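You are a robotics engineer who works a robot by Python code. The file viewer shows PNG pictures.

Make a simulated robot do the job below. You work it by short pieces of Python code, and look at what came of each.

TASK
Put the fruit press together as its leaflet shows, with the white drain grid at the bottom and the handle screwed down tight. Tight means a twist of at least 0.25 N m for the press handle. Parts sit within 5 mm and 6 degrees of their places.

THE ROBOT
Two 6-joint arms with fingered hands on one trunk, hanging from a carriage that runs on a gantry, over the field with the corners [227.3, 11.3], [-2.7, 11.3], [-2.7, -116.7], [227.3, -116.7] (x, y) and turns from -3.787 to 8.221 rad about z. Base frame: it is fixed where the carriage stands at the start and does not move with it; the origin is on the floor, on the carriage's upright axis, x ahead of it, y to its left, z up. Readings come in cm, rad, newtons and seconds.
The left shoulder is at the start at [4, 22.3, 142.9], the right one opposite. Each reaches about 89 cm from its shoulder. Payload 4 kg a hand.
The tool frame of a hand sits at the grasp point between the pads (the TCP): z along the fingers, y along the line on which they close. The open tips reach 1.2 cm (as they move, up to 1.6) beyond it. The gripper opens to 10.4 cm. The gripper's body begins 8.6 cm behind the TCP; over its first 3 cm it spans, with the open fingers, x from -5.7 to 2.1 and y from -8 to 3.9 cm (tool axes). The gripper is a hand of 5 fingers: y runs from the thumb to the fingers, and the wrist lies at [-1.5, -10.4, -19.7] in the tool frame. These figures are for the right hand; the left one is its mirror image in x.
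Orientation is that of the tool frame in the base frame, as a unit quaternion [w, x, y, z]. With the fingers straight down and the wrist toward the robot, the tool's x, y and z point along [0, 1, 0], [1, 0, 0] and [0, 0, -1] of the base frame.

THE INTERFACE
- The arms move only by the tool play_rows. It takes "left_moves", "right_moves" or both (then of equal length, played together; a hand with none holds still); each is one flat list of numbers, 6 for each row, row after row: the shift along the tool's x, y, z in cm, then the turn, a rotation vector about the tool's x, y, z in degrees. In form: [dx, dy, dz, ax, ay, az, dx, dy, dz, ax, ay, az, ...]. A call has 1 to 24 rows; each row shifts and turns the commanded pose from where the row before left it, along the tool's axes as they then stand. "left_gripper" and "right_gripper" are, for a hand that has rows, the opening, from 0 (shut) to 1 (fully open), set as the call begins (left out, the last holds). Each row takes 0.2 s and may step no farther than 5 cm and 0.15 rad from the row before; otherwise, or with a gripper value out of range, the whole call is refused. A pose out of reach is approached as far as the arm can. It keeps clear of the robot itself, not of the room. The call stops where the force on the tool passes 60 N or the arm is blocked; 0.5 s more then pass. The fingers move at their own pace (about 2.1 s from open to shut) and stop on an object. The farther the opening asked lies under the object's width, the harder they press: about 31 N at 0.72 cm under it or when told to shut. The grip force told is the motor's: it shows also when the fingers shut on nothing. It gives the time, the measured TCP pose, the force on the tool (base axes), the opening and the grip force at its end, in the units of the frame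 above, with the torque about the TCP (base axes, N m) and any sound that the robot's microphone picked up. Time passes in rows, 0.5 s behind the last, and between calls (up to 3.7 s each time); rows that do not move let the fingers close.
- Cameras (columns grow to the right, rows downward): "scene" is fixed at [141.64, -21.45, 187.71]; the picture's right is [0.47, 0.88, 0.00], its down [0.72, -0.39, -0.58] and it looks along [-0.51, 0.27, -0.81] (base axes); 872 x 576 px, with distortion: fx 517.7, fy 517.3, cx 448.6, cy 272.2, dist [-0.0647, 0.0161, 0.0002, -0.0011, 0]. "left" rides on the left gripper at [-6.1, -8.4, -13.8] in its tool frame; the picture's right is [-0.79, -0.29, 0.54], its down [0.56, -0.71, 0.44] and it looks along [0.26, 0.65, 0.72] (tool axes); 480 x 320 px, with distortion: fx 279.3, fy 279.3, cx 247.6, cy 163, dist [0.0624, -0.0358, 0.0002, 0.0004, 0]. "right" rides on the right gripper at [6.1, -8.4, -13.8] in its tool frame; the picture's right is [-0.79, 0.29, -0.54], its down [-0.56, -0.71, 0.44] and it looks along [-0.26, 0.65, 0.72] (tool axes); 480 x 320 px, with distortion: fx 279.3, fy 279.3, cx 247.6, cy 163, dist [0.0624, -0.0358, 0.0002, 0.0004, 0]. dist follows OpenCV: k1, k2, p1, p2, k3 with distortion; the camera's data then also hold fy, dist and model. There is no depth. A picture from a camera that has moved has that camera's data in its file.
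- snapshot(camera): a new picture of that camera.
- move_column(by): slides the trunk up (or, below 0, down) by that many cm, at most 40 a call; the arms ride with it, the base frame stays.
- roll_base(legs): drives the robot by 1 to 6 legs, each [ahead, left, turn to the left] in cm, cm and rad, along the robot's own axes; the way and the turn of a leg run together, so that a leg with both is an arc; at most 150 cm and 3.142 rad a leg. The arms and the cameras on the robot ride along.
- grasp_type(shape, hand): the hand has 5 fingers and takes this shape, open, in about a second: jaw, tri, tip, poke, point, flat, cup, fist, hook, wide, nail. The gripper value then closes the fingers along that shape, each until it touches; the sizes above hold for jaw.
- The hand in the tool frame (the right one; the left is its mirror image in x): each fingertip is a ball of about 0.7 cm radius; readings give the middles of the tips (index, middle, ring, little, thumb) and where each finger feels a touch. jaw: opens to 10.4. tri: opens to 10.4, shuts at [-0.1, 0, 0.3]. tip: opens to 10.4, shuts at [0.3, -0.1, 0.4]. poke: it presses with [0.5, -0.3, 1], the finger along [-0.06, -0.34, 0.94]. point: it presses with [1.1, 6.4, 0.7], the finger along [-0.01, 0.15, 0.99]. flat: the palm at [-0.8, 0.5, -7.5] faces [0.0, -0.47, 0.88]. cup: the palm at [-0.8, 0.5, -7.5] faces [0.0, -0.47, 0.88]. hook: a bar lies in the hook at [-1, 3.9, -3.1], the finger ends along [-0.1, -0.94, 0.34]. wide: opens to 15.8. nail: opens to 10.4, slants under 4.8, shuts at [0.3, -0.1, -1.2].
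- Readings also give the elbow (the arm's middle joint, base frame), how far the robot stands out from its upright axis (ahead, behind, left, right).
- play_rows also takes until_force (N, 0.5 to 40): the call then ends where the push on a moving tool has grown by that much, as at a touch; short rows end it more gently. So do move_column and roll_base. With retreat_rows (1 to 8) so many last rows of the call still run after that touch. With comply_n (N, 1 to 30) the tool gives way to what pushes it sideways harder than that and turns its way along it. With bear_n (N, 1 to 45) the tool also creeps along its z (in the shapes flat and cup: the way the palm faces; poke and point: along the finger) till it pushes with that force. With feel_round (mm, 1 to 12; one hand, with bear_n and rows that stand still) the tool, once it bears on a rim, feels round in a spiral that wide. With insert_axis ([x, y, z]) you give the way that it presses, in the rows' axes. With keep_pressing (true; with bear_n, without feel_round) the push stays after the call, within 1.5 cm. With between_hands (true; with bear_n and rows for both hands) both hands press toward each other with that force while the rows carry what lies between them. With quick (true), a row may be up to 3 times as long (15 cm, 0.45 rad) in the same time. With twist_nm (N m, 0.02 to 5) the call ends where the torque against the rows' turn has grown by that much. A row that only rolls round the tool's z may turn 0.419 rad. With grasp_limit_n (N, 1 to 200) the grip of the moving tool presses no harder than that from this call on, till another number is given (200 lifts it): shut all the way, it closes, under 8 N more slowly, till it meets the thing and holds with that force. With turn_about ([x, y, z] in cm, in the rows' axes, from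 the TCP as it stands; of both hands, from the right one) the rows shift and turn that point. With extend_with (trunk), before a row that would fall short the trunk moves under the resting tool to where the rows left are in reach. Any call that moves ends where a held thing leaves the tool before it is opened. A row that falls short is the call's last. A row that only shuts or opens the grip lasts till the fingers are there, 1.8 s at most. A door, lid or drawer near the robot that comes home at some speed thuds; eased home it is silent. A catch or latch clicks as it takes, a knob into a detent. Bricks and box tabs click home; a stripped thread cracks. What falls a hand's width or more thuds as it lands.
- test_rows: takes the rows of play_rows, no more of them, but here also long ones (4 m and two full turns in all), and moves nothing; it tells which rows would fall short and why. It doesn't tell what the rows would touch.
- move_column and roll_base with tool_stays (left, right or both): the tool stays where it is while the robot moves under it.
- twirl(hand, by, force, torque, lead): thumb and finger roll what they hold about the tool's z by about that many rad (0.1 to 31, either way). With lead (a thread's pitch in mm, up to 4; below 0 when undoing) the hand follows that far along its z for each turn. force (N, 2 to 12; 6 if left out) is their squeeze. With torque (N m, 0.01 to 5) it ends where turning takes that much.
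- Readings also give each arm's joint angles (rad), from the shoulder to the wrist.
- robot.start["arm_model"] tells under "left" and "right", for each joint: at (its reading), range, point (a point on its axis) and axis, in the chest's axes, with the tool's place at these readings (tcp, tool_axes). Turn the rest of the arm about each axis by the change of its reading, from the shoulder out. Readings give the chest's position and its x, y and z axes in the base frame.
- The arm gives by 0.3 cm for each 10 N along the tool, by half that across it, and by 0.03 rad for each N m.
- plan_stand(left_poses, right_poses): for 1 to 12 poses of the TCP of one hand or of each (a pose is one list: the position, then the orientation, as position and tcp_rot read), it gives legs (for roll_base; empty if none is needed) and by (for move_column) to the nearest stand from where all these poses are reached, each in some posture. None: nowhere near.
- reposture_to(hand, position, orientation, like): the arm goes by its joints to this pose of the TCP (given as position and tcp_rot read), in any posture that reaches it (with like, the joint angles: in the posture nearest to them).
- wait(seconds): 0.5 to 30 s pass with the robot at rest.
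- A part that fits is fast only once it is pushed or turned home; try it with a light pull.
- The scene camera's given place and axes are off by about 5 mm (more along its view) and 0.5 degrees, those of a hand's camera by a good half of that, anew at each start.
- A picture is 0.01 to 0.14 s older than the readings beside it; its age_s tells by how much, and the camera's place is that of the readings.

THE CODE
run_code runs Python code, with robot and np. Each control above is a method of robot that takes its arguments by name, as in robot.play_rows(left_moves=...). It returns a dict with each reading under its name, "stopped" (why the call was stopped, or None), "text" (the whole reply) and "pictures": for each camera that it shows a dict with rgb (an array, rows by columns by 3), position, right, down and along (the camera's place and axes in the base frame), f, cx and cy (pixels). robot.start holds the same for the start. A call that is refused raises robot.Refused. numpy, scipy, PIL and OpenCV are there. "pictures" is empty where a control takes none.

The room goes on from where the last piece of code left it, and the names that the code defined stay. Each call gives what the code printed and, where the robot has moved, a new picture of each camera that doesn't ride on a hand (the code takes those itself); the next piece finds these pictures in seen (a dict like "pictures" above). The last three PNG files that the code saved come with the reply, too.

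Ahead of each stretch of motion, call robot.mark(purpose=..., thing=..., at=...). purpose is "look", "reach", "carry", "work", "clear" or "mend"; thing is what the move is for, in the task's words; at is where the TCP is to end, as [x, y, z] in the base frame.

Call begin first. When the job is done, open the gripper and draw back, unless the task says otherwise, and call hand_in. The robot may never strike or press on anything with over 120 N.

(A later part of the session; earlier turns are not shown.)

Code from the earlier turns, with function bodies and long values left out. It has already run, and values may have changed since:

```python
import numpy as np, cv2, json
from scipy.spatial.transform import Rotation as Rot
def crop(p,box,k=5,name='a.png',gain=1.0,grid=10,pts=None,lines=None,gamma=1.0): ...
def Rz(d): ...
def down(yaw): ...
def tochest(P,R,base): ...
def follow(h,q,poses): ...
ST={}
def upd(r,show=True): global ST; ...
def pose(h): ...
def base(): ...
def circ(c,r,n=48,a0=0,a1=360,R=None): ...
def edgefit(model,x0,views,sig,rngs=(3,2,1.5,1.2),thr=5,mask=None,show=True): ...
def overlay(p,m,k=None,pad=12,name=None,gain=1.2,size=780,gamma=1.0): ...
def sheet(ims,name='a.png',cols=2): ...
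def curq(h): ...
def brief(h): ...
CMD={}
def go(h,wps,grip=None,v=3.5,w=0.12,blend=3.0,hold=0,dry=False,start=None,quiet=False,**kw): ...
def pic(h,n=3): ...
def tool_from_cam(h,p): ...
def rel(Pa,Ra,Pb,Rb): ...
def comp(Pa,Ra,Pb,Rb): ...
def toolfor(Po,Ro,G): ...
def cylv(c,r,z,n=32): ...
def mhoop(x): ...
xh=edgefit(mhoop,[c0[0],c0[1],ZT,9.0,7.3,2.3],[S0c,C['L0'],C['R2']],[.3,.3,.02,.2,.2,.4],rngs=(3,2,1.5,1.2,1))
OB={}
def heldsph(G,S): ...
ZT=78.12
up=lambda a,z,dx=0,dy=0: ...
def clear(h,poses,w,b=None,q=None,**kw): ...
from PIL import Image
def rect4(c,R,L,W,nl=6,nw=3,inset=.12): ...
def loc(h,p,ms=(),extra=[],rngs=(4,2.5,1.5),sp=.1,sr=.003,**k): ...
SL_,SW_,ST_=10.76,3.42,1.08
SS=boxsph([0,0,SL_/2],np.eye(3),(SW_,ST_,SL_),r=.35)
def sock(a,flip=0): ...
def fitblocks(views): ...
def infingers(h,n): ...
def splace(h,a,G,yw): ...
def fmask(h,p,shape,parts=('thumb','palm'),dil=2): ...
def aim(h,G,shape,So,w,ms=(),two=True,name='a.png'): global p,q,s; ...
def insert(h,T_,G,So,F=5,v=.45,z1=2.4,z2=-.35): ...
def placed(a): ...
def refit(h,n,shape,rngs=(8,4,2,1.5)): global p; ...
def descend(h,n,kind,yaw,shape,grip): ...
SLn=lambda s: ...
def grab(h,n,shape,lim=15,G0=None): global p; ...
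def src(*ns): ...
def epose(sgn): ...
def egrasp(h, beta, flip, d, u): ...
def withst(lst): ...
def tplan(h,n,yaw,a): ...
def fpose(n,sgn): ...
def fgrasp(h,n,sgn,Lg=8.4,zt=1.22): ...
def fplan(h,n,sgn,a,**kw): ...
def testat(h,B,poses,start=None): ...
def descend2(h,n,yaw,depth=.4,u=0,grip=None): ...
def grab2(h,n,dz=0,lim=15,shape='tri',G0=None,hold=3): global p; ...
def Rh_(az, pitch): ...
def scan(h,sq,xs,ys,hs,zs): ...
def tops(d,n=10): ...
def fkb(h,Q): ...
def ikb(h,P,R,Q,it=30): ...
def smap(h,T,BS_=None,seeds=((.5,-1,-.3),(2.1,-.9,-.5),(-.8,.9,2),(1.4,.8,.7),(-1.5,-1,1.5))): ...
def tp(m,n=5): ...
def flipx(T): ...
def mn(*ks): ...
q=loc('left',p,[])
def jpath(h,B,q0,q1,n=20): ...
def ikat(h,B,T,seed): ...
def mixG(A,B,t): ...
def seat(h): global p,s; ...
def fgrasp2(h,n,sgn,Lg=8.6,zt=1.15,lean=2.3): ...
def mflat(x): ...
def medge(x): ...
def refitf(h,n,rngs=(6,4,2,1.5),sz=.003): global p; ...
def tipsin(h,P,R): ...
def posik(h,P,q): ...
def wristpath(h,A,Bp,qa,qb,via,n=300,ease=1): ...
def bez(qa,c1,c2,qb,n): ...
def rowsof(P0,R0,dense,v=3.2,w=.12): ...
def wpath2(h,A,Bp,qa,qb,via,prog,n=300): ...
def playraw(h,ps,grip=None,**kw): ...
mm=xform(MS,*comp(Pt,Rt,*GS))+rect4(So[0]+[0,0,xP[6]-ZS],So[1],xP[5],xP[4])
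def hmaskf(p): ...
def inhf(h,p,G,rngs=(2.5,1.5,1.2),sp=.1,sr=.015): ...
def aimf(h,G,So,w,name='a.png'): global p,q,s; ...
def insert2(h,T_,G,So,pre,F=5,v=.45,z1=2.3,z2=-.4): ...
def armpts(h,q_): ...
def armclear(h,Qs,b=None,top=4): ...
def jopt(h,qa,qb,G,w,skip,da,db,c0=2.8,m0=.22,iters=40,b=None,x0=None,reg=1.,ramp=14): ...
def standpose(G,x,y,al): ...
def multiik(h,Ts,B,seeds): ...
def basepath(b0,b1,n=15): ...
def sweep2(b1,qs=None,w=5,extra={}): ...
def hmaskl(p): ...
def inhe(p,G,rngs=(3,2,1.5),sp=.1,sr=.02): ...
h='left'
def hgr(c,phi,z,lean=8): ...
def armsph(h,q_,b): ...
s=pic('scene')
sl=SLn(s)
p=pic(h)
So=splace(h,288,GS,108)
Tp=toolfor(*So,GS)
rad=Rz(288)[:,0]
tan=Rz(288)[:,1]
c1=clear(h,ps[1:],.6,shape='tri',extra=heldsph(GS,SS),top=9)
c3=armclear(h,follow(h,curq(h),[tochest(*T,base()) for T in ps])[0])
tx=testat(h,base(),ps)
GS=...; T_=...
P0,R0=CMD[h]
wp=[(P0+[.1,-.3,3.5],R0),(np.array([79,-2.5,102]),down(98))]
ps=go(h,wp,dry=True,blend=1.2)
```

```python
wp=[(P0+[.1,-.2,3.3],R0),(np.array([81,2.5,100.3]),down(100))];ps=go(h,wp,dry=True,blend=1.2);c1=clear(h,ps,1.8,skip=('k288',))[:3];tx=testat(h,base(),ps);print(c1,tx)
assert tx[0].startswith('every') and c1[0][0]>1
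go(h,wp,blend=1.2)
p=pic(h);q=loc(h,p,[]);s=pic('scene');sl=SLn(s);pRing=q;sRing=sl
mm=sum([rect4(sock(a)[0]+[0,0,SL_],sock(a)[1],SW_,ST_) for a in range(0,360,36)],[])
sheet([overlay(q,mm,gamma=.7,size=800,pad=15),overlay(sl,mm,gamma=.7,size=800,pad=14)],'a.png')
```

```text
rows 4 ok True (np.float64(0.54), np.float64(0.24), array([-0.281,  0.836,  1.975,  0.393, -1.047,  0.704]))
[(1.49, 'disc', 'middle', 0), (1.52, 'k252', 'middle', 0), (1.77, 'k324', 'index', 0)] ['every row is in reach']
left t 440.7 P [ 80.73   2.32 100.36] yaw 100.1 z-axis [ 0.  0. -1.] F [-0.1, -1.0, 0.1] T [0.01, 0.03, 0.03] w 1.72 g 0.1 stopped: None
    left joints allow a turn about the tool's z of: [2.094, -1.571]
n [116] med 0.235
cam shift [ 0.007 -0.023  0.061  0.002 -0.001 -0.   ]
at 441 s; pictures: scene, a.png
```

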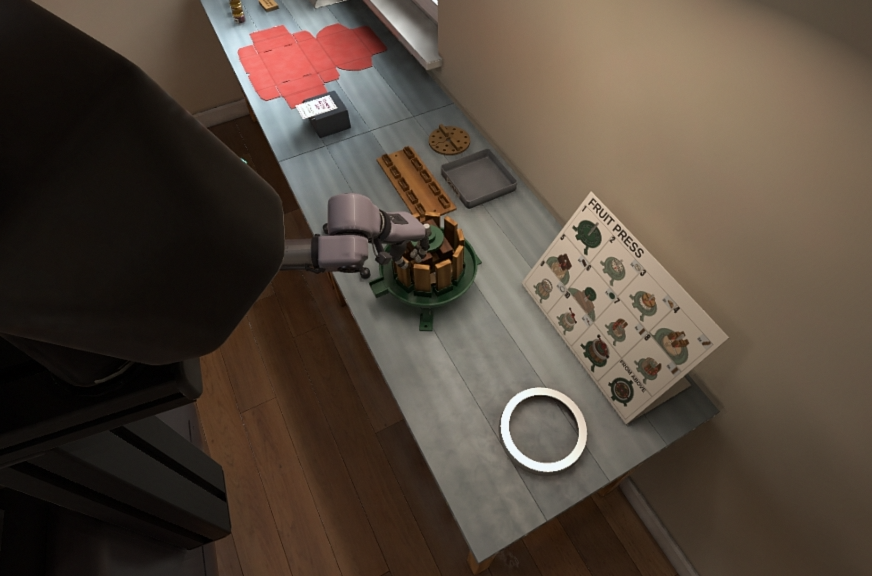

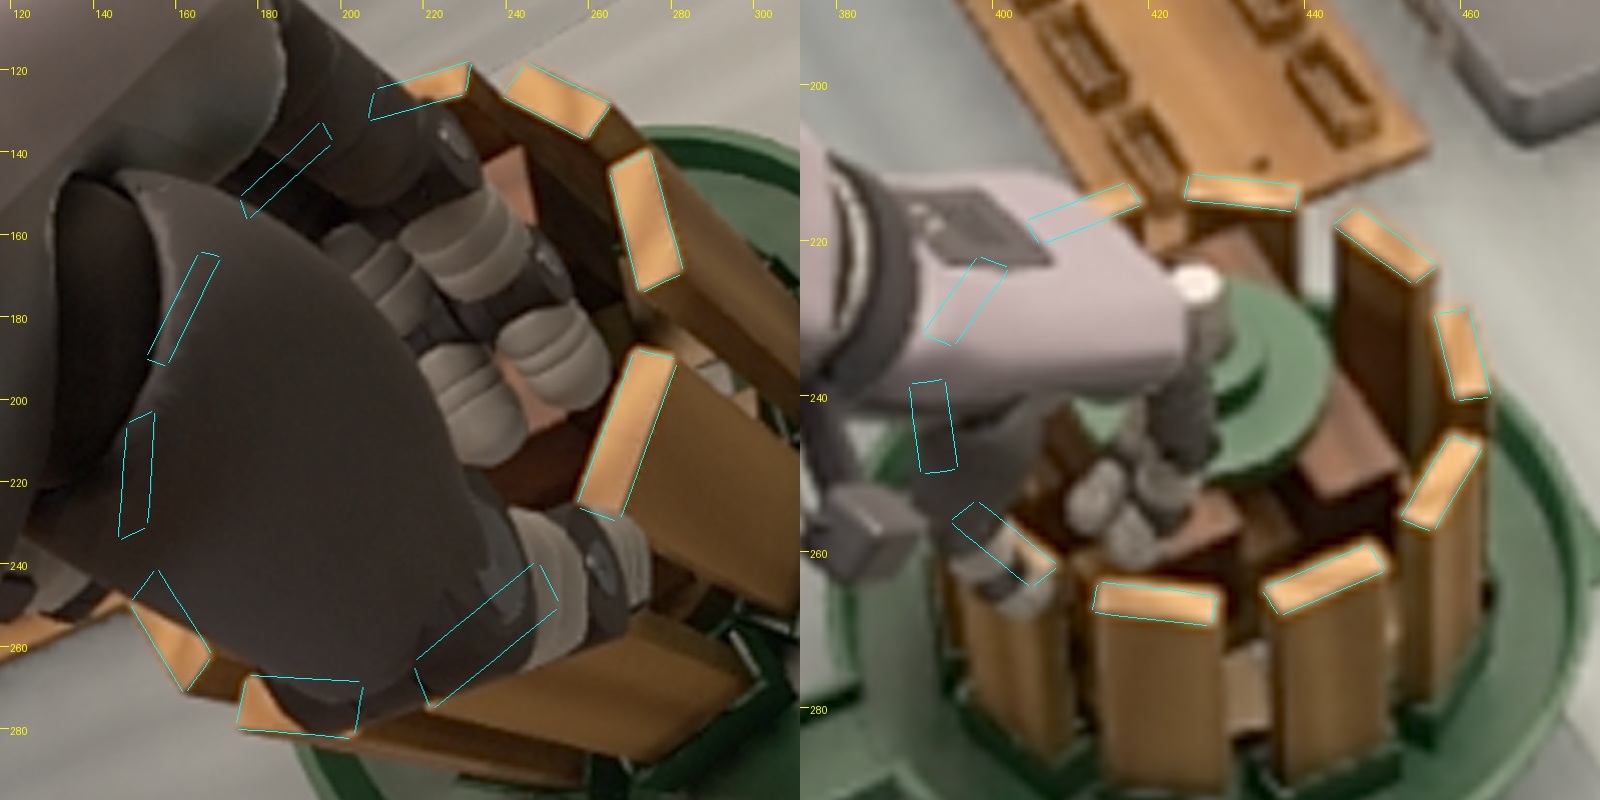

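```python
gH=hgr(np.array(xh[:2]),210,80.4,lean=5)
wp=[(np.array([96,3,98]),down(65)),up(gH,9),up(gH,5)];ps=go(h,wp,dry=True,blend=3);c1=clear(h,ps,3.6)[:3];tx=testat(h,base(),ps+[gH]);print(c1,tx,armclear(h,follow(h,curq(h),[tochest(*T,base()) for T in ps+[gH]])[0]))
assert tx[0].startswith('every') and c1[0][0]>1.5
robot.mark(purpose='reach',thing='hoop',at=[float(x) for x in gH[0]])
go(h,wp,blend=3,grip=.36)
p=pic(h);s=pic('scene');sl=SLn(s);pH1=p
sheet([overlay(p,mhoop(xh),gamma=.8,size=800,pad=8),overlay(sl,mhoop(xh),gamma=1,size=800,pad=8,gain=1)],'a.png')
```

```text
rows 14 ok True (np.float64(0.42), np.float64(0.25), array([ 0.289,  0.022,  1.286,  0.645, -1.162, -1.061]))
[(4.16, 'hoop', 'thumb', 13), (4.2, 'k324', 'middle', 0), (5.1, 'k0', 'middle', 1)] ['every row is in reach'] [(13.59, 'k0', 14), (13.92, 'k324', 14), (14.17, 'rim', 14), (15.17, 'table', 14)]
left t 443.9 P [112.37   9.5   85.63] yaw 29.8 z-axis [ 0.081  0.043 -0.996] F [0.4, 0.8, 0.4] T [0.01, 0.04, -0.01] w 3.69 g 0.0 stopped: None
    left joints allow a turn about the tool's z of: [1.047, -0.873]
at 444 s; pictures: scene, a.png
```

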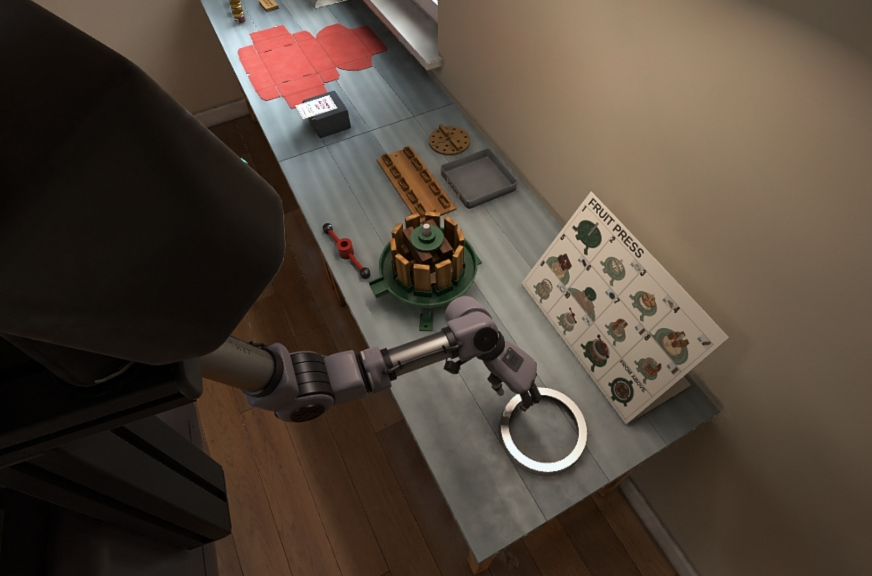

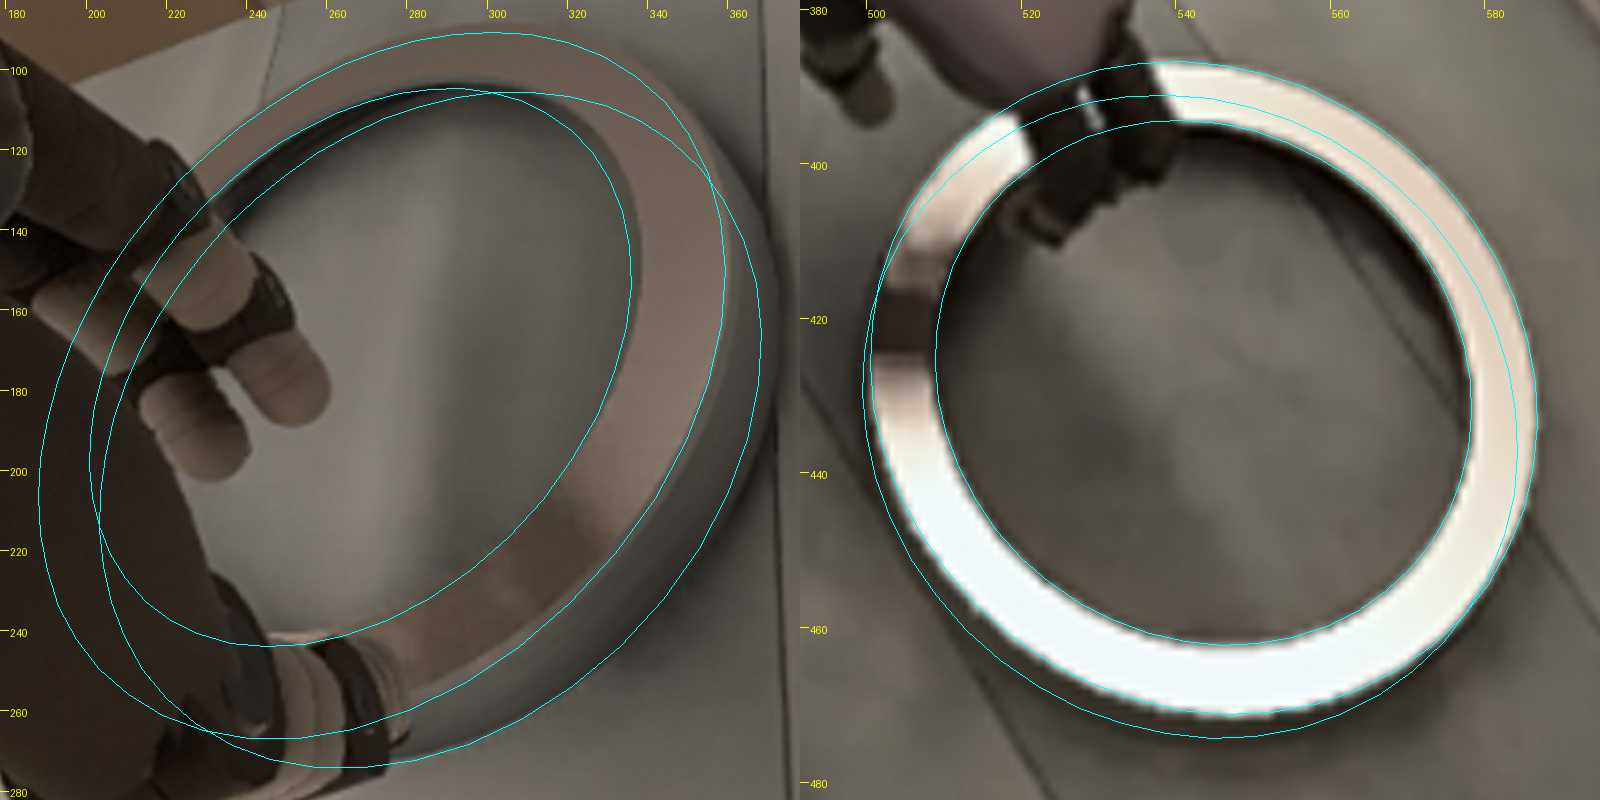

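```python
def mh2(x):
    # cx,cy,ztop,r_out,r_in,r_bot,height
    return [(circ([x[0],x[1],x[2]],x[3],60),None),(circ([x[0],x[1],x[2]],x[4],60),None),cylv(x,x[5],x[2]-x[6],60)]
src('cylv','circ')
mk=fmask(h,p,'tri',parts=('thumb','palm','index','middle'),dil=4)
Ms=np.zeros(sl['rgb'].shape[:2],np.uint8);cv2.fillPoly(Ms,[np.array([(495,380),(542,380),(542,405),(515,415),(512,432),(495,432)],np.int32)],1)
x0=np.array([xh[0],xh[1],80.3,9.07,7.3,9.1,2.2])
xh2=edgefit(lambda x:mh2(np.r_[x[:6],x[2]-ZT]),x0[:6],[dict(p,mask=mk)],[.3,.3,.2,.1,.1,.3],rngs=(4,2.5,1.5));xh2=np.r_[xh2,xh2[2]-ZT]
overlay(p,mh2(xh2),gamma=.8,size=900,pad=8,gain=1.6,name='a.png')
crop(p,(230,80,390,290),k=5,name='b.png',gain=1.9,grid=0) if 0 else Image.fromarray(np.clip(p['rgb'][80:290,220:400]*2,0,255).astype(np.uint8)).resize((1080,1260),Image.BICUBIC).save('b.png')
```

```text
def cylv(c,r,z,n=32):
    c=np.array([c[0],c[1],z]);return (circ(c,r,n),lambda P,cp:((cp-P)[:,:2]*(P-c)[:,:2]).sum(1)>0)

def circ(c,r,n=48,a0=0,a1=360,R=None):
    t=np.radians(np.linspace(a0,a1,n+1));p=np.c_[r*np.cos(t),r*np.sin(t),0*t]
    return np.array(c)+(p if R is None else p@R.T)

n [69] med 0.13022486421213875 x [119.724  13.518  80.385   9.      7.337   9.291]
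at 444 s; pictures: a.png, b.png
```

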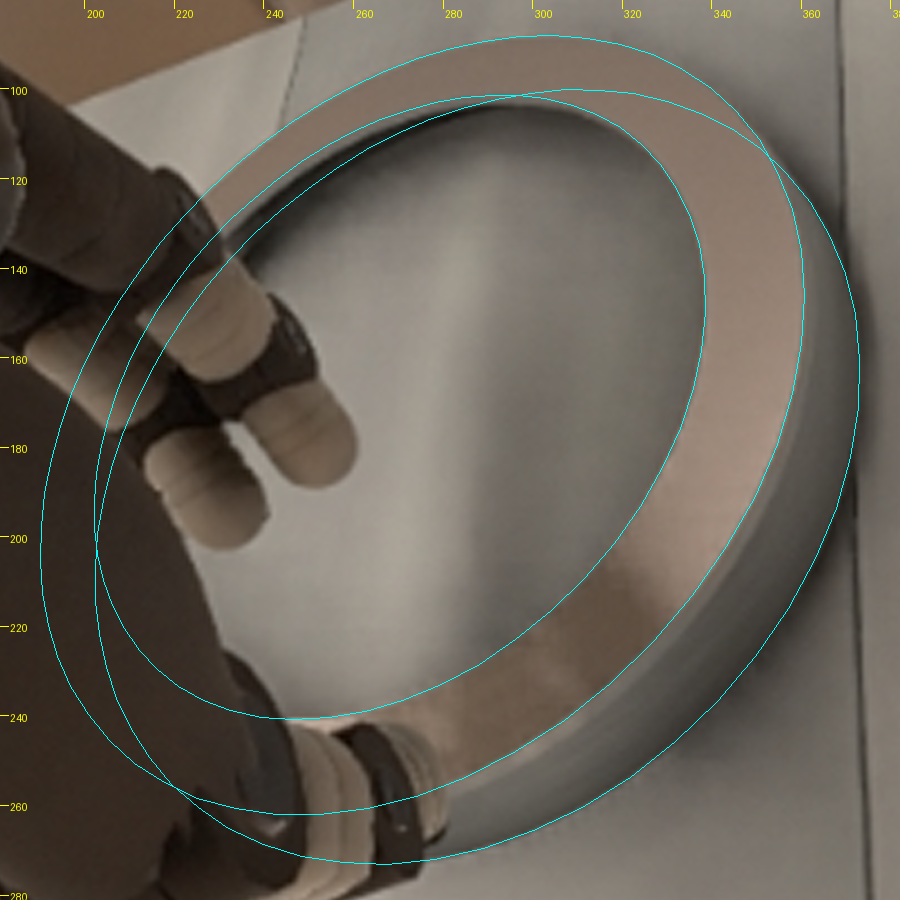

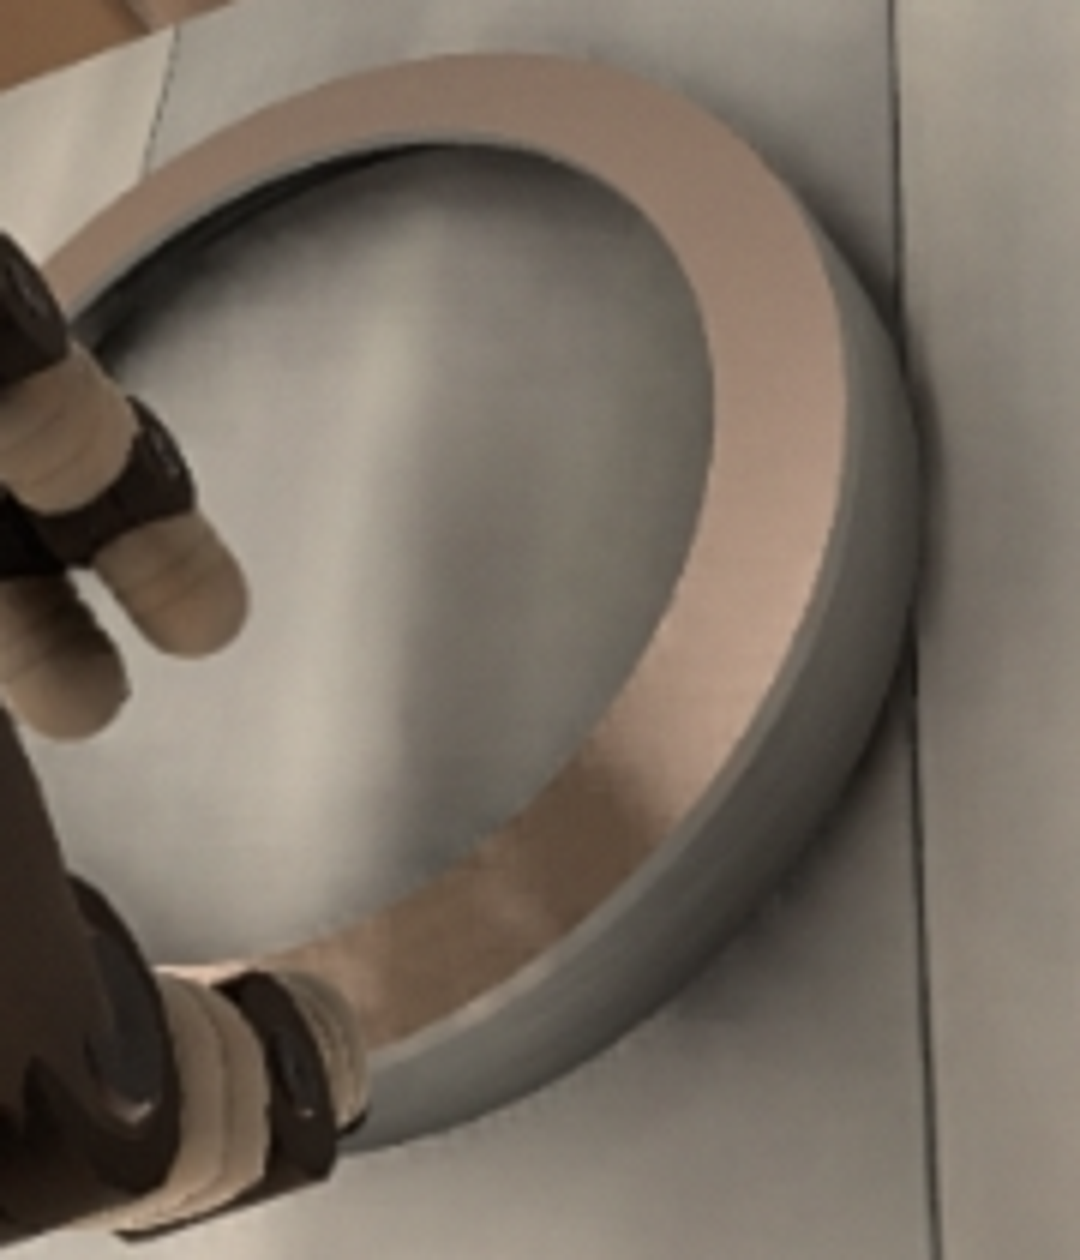

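```python
hc=xh2[:2].copy();gH=hgr(hc,210,80.12,lean=10);gH=(gH[0]-.15*gH[1][:,0],gH[1]);CMD[h]=tool_from_cam(h,p)
go(h,[up(gH,2.5),gH],v=1.5,blend=.5)
p=pic(h);mk=fmask(h,p,'tri',parts=('thumb','palm','index','middle'),dil=4)
x_=edgefit(lambda x:mh2(np.r_[x,xh2[3:]]),xh2[:3],[dict(p,mask=mk)],[.3,.3,.1],rngs=(3,2,1.5))
def tipsring(c,zt):
    Pt,Rt=tool_from_cam(h,p);X=np.array(ST[h+'_fingertips'],float)[[0,1,4]]@Rt.T+Pt;return np.c_[np.linalg.norm(X[:,:2]-c,axis=1),X[:,2]-zt].round(2).tolist()
print(tipsring(x_[:2],x_[2]));overlay(p,mh2(np.r_[x_,xh2[3:]]),gamma=.8,size=900,pad=8,gain=1.6,name='a.png')
```

```text
left t 445.6 P [112.79   8.88  79.97] yaw 30.1 z-axis [ 0.151  0.086 -0.985] F [-0.1, 0.1, 1.0] T [0.02, -0.03, 0.03] w 3.69 g 0.1 stopped: None
    left joints allow a turn about the tool's z of: [0.524, -1.222]
n [53] med 0.10548050423305994 x [119.646  13.39   80.302]
[[5.63, -0.34], [5.54, -0.32], [10.64, -1.05]]
at 446 s; pictures: scene, a.png
```

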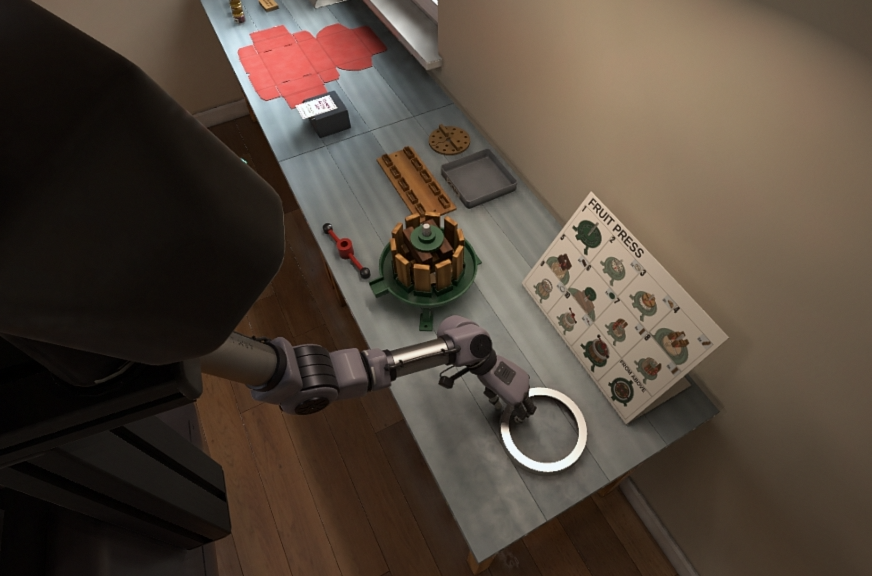

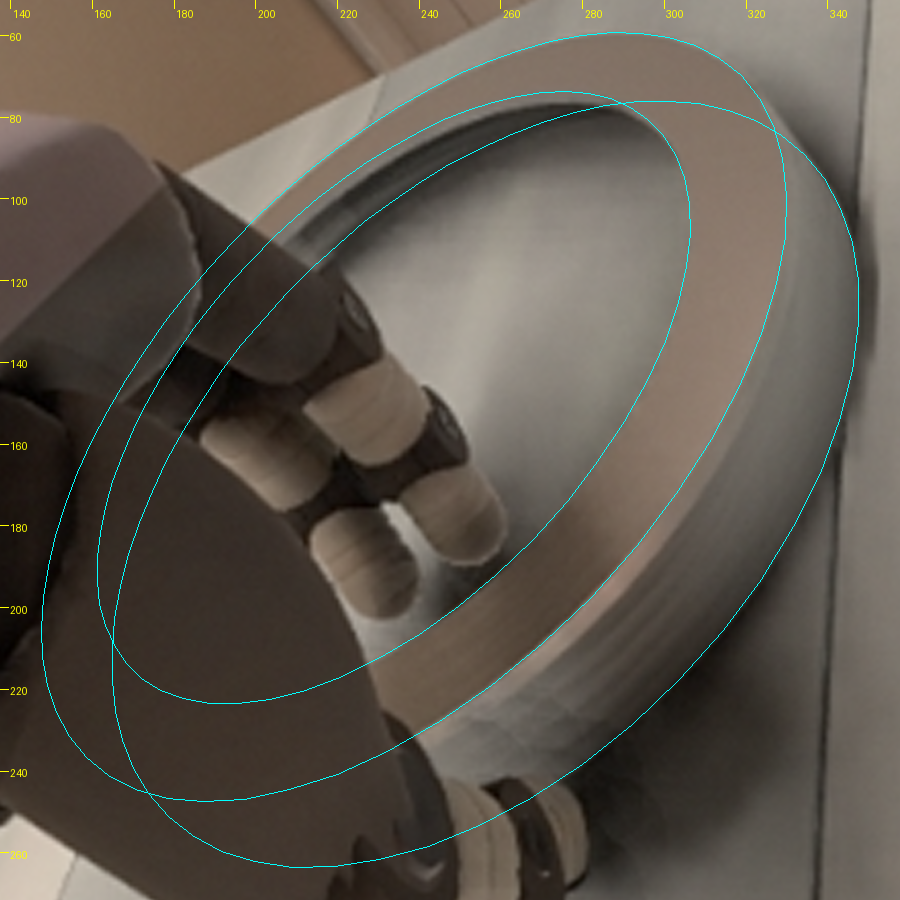

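```python
P,R=CMD[h];go(h,[(P+[0,0,.14]+.08*Rz(210)[:,0],R)],grip=0,hold=4,grasp_limit_n=24)
MR=[(circ([0,0,0],xh2[3],60),None),(circ([0,0,0],xh2[4],60),None)]
def mring(c,R):
    m=[(circ(c,xh2[3],60,R=R),None),(circ(c,xh2[4],60,R=R),None)];cb=c-R[:,2]*xh2[6];n_=R[:,2]
    m.append((circ(cb,xh2[5],60,R=R),lambda P,cp:(((cp-P)-np.outer((cp-P)@n_,n_))*(P-cb)).sum(1)>0));return m
def fitring(views,c,R,sp=.2,sr=.02,rngs=(4,2.5,1.5),mask=None):
    f=lambda x:mring(x[:3],Rot.from_rotvec([x[3],x[4],0]).as_matrix()@R);x=edgefit(f,np.r_[c,0,0],views,[sp,sp,sp,sr,sr],rngs=rngs,mask=mask);return x[:3],Rot.from_rotvec([x[3],x[4],0]).as_matrix()@R
def hview(p):return dict(p,mask=fmask(h,p,'tri',parts=('thumb','palm','index','middle'),dil=4))
p=pic(h);c_,R_=fitring([hview(p)],x_[:3],np.eye(3));Pt,Rt=tool_from_cam(h,p);GR=rel(Pt,Rt,c_,R_);print(c_,R_[:,2],GR[0],tipsring(c_[:2],c_[2]))
overlay(p,mring(c_,R_),gamma=.8,size=900,pad=8,gain=1.6,name='a.png')
```

```text
left t 447.0 P [112.57   9.06  80.03] yaw 30.1 z-axis [ 0.149  0.087 -0.985] F [-0.6, 0.6, -0.3] T [-0.06, 0.05, 0.02] w 1.49 g 24.3 stopped: None
    left_mean force: [0.13, 0.44, 0.34]
    left_touch: [[-0.76, 0.91, 0.21], [1.0, 0.81, 0.15], -, -, [0.08, -0.95, 0.39]]
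    right_mean force: [0.2, -0.06, -0.05]
    left joints allow a turn about the tool's z of: [0.524, -1.222]
n [45] med 0.09078402570480555 x [119.645  13.445  80.361   0.      0.003]
[119.645  13.445  80.361] [ 0.003 -0.     1.   ] [0.237 8.077 1.033] [[7.0, -0.56], [7.01, -0.49], [9.53, -0.83]]
at 447 s; pictures: scene, a.png
```

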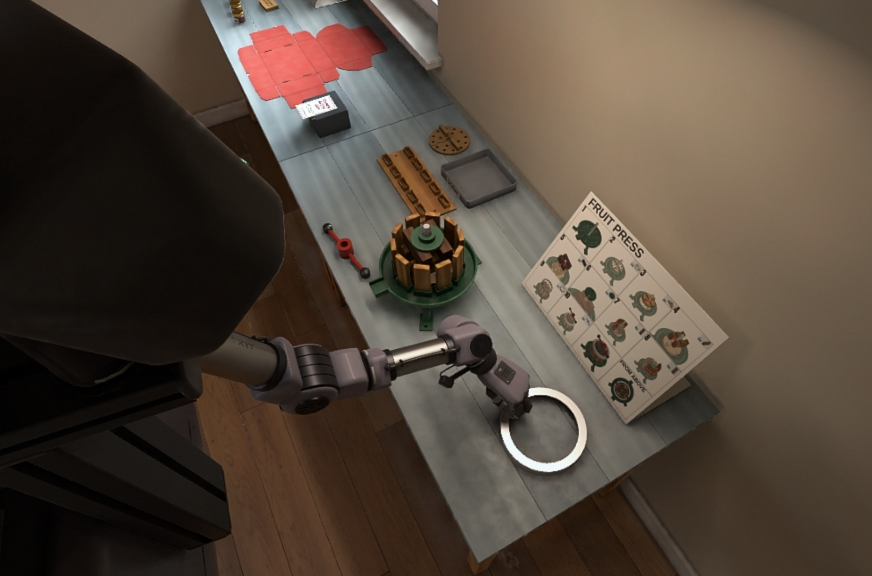

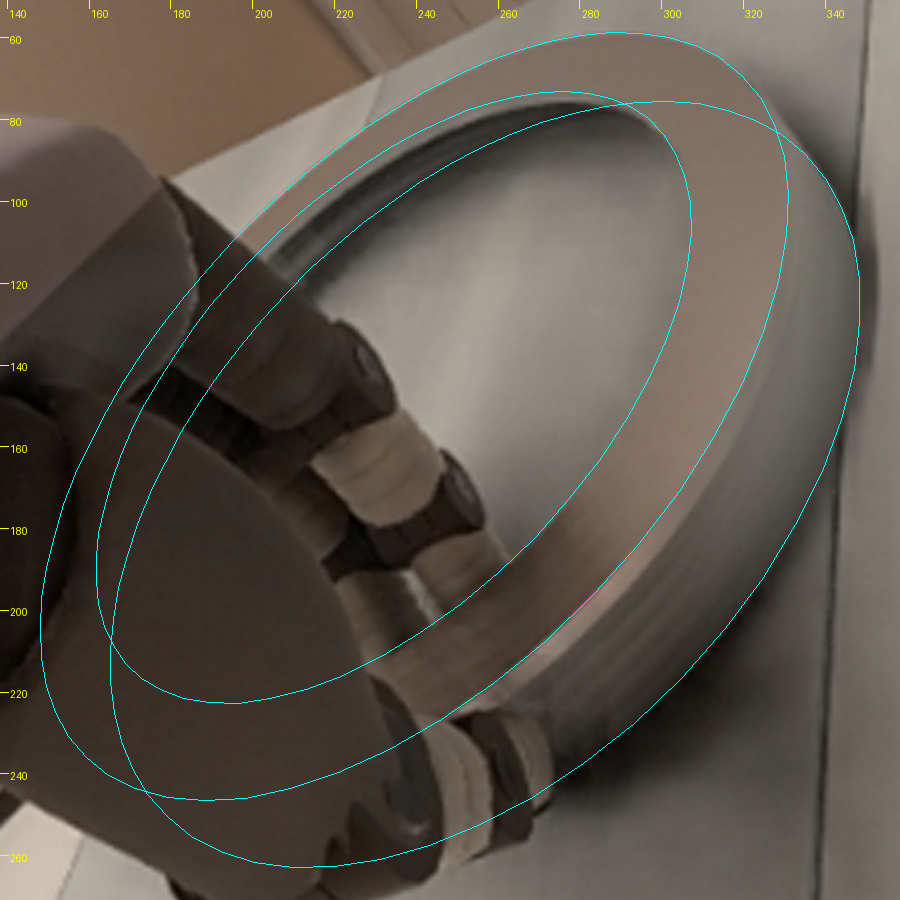

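```python
robot.mark(purpose='carry',thing='hoop',at=[73.4,1.7,95.0])
P,R=CMD[h];go(h,[(P+[0,0,4],R)],v=1.0,hold=2);OB.pop('hoop',None)
p=pic(h);Pt,Rt=tool_from_cam(h,p);c0_,R0_=comp(Pt,Rt,*GR);overlay(p,mring(c0_,R0_),gamma=.8,size=900,pad=25,gain=1.6,name='a.png')
```

```text
left t 448.8 P [112.74   9.22  84.25] yaw 30.1 z-axis [ 0.151  0.09  -0.984] F [0.2, 0.5, -3.9] T [-0.17, 0.32, 0.0] w 1.13 g 23.7 stopped: None
    left_mean force: [0.17, 0.19, -4.13]
    left_touch: [[-0.76, 1.04, 0.24], [1.02, 0.99, 0.29], -, -, [0.02, -0.96, 0.45]]
    right_mean force: [0.1, 0.25, -0.16]
    left joints allow a turn about the tool's z of: [1.047, -1.047]
at 449 s; pictures: scene, a.png
```

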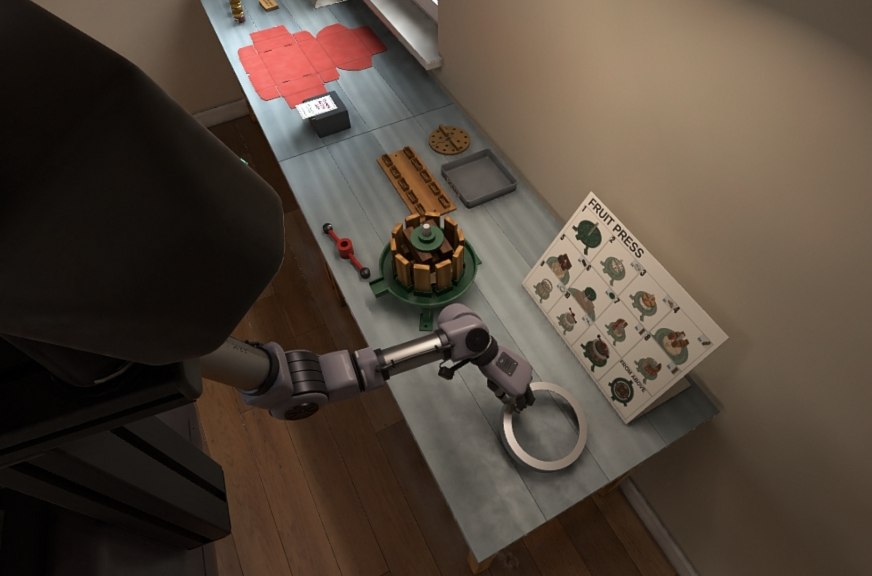

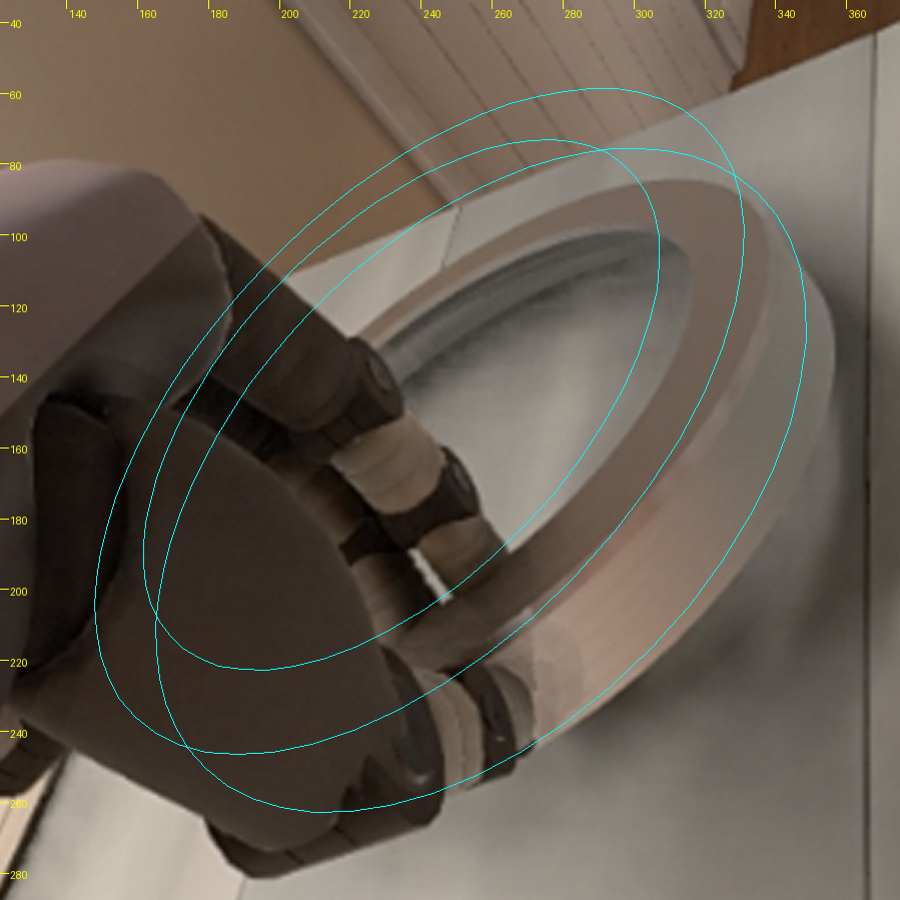

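```python
ax=Rz(120)[:,0];piv=Pt;Rs=Rot.from_rotvec(ax*np.radians(12)).as_matrix()
c_,R_=fitring([hview(p)],piv+Rs@(c0_-piv),Rs@R0_,sp=.3,sr=.05,rngs=(8,5,3,1.5));print(c_,R_[:,2],np.degrees(np.arccos(R_[2,2])),'lowest',circ(c_-R_[:,2]*2.27,9.29,60,R=R_)[:,2].min())
overlay(p,mring(c_,R_),gamma=.8,size=800,pad=15,gain=1.6,name='a.png')
o=[]
for gam in(90,82):
  for lean in(10,20):
    for D in range(36,66,4):
      row=[]
      for dz in(-62.7,-58,-49.5,-39.4):
        T=hgr(np.array([0,D]),270-gam,142.9+dz,lean=lean)
        sc=max(s_[0][0] for s_ in multiik('left',[T],(0,0,90,142.9),((.6,-1.4,-1.2),)));row.append(round(float(sc),2))
      print(gam,lean,D,row)
```

```text
n [61] med 0.16078030907519478 x [119.66   13.417  82.702   0.021   0.022]
[119.66   13.417  82.702] [0.204 0.084 0.975] 12.732917105021322 lowest 78.44131232887851
90 10 36 [0.22, 0.2, 0.16, -1.0]
90 10 40 [0.23, 0.21, 0.18, -1.0]
90 10 44 [0.24, 0.22, 0.2, 0.01]
90 10 48 [0.25, 0.24, 0.22, 0.06]
90 10 52 [-1.0, 0.25, 0.23, 0.12]
90 10 56 [-1.0, -1.0, 0.24, 0.19]
90 10 60 [-1.0, -1.0, 0.25, 0.24]
90 10 64 [-1.0, -1.0, -1.0, 0.25]
90 20 36 [0.31, 0.3, 0.29, 0.12]
90 20 40 [0.31, 0.31, 0.3, 0.13]
90 20 44 [0.31, 0.31, 0.31, 0.15]
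90 20 48 [0.27, 0.31, 0.31, 0.18]
90 20 52 [-1.0, 0.32, 0.31, 0.21]
90 20 56 [-1.0, -1.0, 0.31, 0.26]
90 20 60 [-1.0, -1.0, -1.0, 0.31]
90 20 64 [-1.0, -1.0, -1.0, 0.2]
82 10 36 [0.21, 0.19, 0.14, -1.0]
82 10 40 [0.22, 0.2, 0.16, 0.03]
82 10 44 [0.23, 0.21, 0.18, 0.07]
82 10 48 [0.24, 0.23, 0.2, 0.12]
82 10 52 [0.25, 0.24, 0.22, 0.17]
82 10 56 [-1.0, 0.25, 0.23, 0.21]
82 10 60 [-1.0, -1.0, 0.24, 0.23]
82 10 64 [-1.0, -1.0, -1.0, 0.24]
82 20 36 [0.31, 0.3, 0.29, 0.2]
82 20 40 [0.31, 0.3, 0.29, 0.22]
82 20 44 [0.31, 0.31, 0.3, 0.23]
82 20 48 [0.32, 0.31, 0.3, 0.26]
82 20 52 [0.18, 0.31, 0.31, 0.29]
82 20 56 [-1.0, 0.26, 0.31, 0.3]
82 20 60 [-1.0, -1.0, 0.31, 0.31]
82 20 64 [-1.0, -1.0, -1.0, 0.31]
at 449 s; pictures: a.png
```

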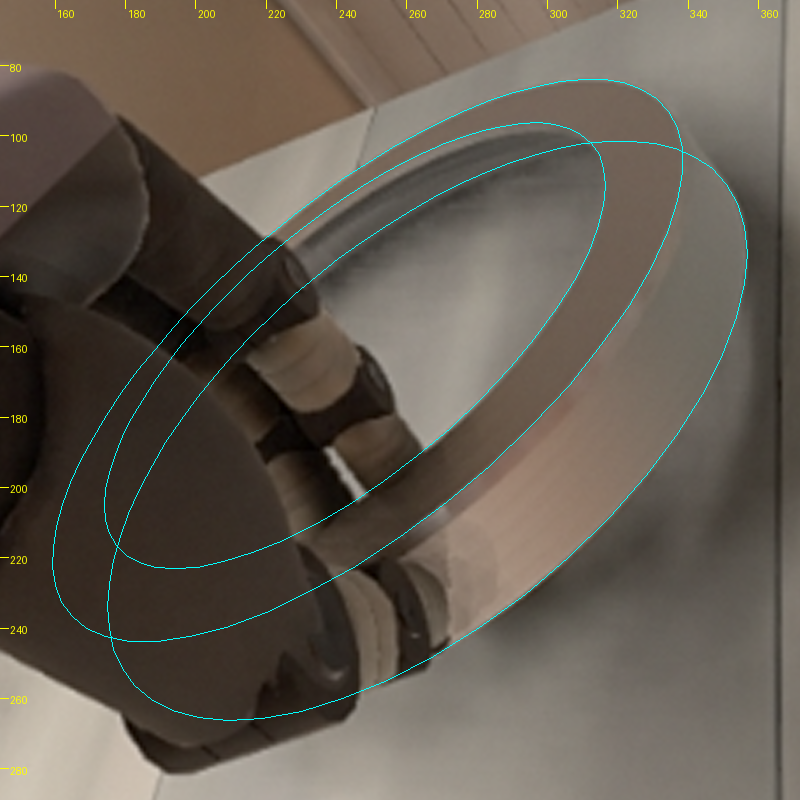

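```python
GR=rel(Pt,Rt,c_,R_)
def levelpose(G,c,yaw,tilt=0):
    # tool pose that puts the ring level at c with the tool's y heading = yaw (far side lower by tilt deg)
    R=G[1].T;y=R[:,1];R=Rz(yaw-np.degrees(np.arctan2(y[1],y[0])))@R;R=Rot.from_rotvec(Rz(yaw)[:,1]*np.radians(tilt)).as_matrix()@R
    return np.array(c,float)-R@G[0],R
T=levelpose(GR,[119.3,13.2,85.5],32);print(T[0],T[1][:,2]);CMD[h]=(Pt,Rt)
print(testat(h,base(),[T]))
go(h,[T],v=.8,w=.05,grasp_limit_n=31,grip=0,hold=2)
p=pic(h);Pt,Rt=tool_from_cam(h,p);c_,R_=fitring([hview(p)],*comp(Pt,Rt,*GR),sp=.3,sr=.04,rngs=(8,5,3,1.5));G2_=rel(Pt,Rt,c_,R_);print(c_,R_[:,2],GR[0],G2_[0],Rot.from_matrix(G2_[1]@GR[1].T).as_rotvec(degrees=True))
overlay(p,mring(c_,R_),gamma=.8,size=800,pad=15,gain=1.6,name='a.png')
```

```text
[112.36    8.697  85.165] [ 0.342  0.175 -0.923]
['every row is in reach']
left t 450.7 P [112.25   8.54  85.12] yaw 31.8 z-axis [ 0.339  0.176 -0.924] F [-0.7, -0.5, -3.5] T [-0.21, 0.31, 0.04] w 1.11 g 30.8 stopped: None
    left_mean force: [-0.17, 0.28, -4.33]
    left_touch: [[-0.81, 1.04, 0.38], [1.0, 1.06, 0.26], -, -, [-0.01, -0.9, 0.41]]
    right_mean force: [0.01, 0.09, -0.16]
    left joints allow a turn about the tool's z of: [1.396, -1.396]
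n [48] med 0.10646169133194648 x [119.376  13.335  85.197   0.004   0.025]
[119.376  13.335  85.197] [ 0.028 -0.006  1.   ] [0.236 7.768 2.855] [0.296 7.772 3.12 ] [1.098 0.85  0.32 ]
at 451 s; pictures: scene, a.png
```

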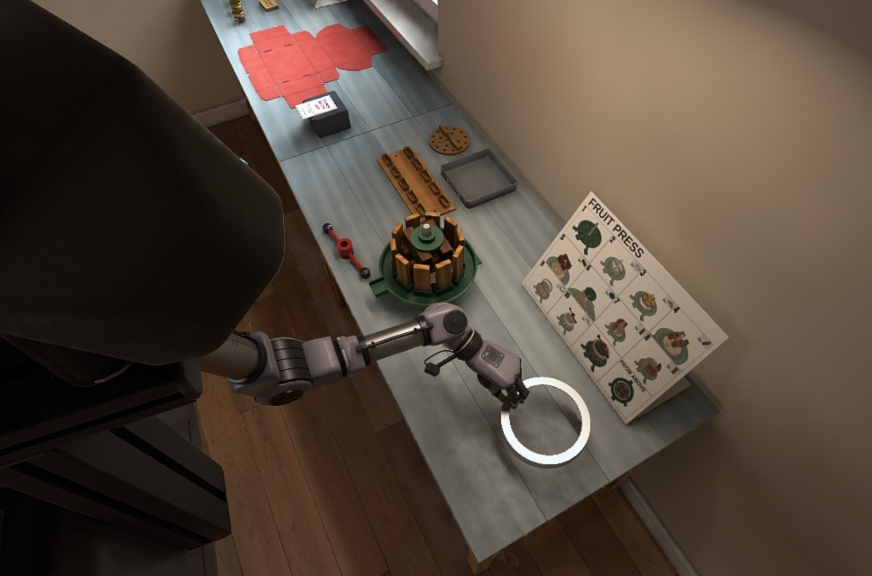

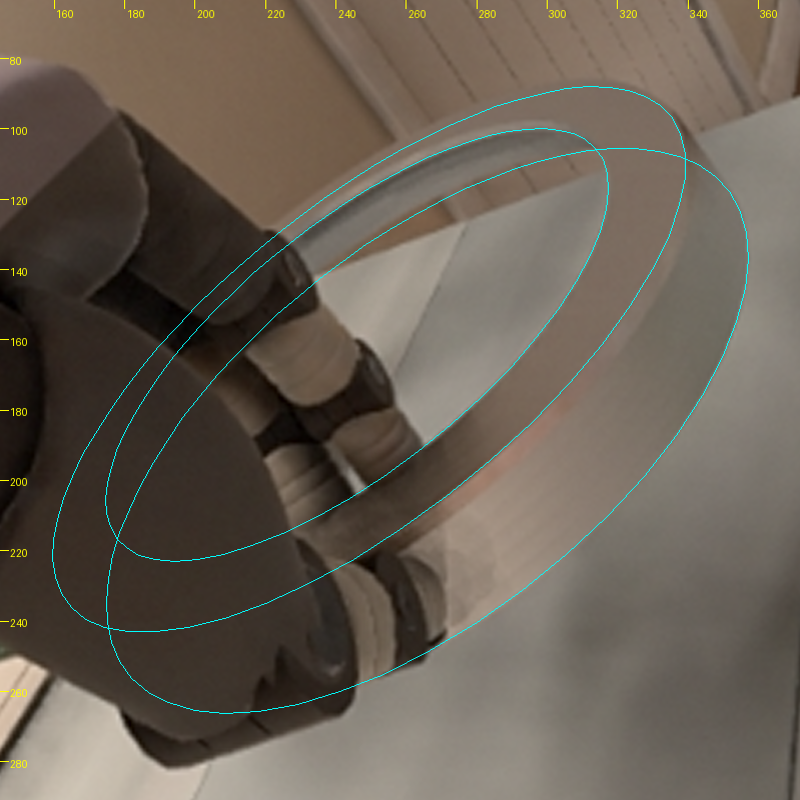

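```python
pa=pic(h);upd(robot.wait(seconds=2.0),False);pb=pic(h);brief(h)
ga=cv2.cvtColor(np.clip(pa['rgb'],0,255).astype(np.uint8),cv2.COLOR_RGB2GRAY).astype(np.float32);gb=cv2.cvtColor(np.clip(pb['rgb'],0,255).astype(np.uint8),cv2.COLOR_RGB2GRAY).astype(np.float32)
A_=np.clip(np.hstack([pa['rgb'][70:150,270:370],pb['rgb'][70:150,270:370]])*1.6,0,255).astype(np.uint8);D_=np.clip(128+6*(cv2.GaussianBlur(gb-ga,(0,0),.8))[70:150,240:440],0,255).astype(np.uint8)
Image.fromarray(np.vstack([A_,np.dstack([D_]*3)])).resize((1400,1120),Image.BICUBIC).save('a.png')
for pp in(pa,pb):
    c_,R_=fitring([hview(pp)],*comp(*tool_from_cam(h,pp),*GR),sp=.2,sr=.03,rngs=(2.5,1.5,1.2));print(c_,R_[:,2])
```

```text
left t 452.7 P [112.26   8.54  85.12] yaw 31.8 z-axis [ 0.339  0.176 -0.924] F [-0.7, -0.1, -4.8] T [-0.19, 0.3, -0.02] w 1.1 g 31.1 stopped: None
    left_mean force: [0.02, 0.09, -4.18]
    left_touch: [[-0.81, 1.02, 0.3], [1.07, 0.93, 0.3], -, -, [-0.07, -0.95, 0.39]]
    right_mean force: [0.08, -0.08, 0.2]
n [62] med 0.1287004233209704 x [119.415  13.277  85.367   0.017   0.009]
[119.415  13.277  85.367] [ 0.012 -0.019  1.   ]
n [59] med 0.09263521170057064 x [119.312  13.495  85.353  -0.002  -0.006]
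[119.312  13.495  85.353] [-0.003 -0.     1.   ]
at 453 s; pictures: scene, a.png
```

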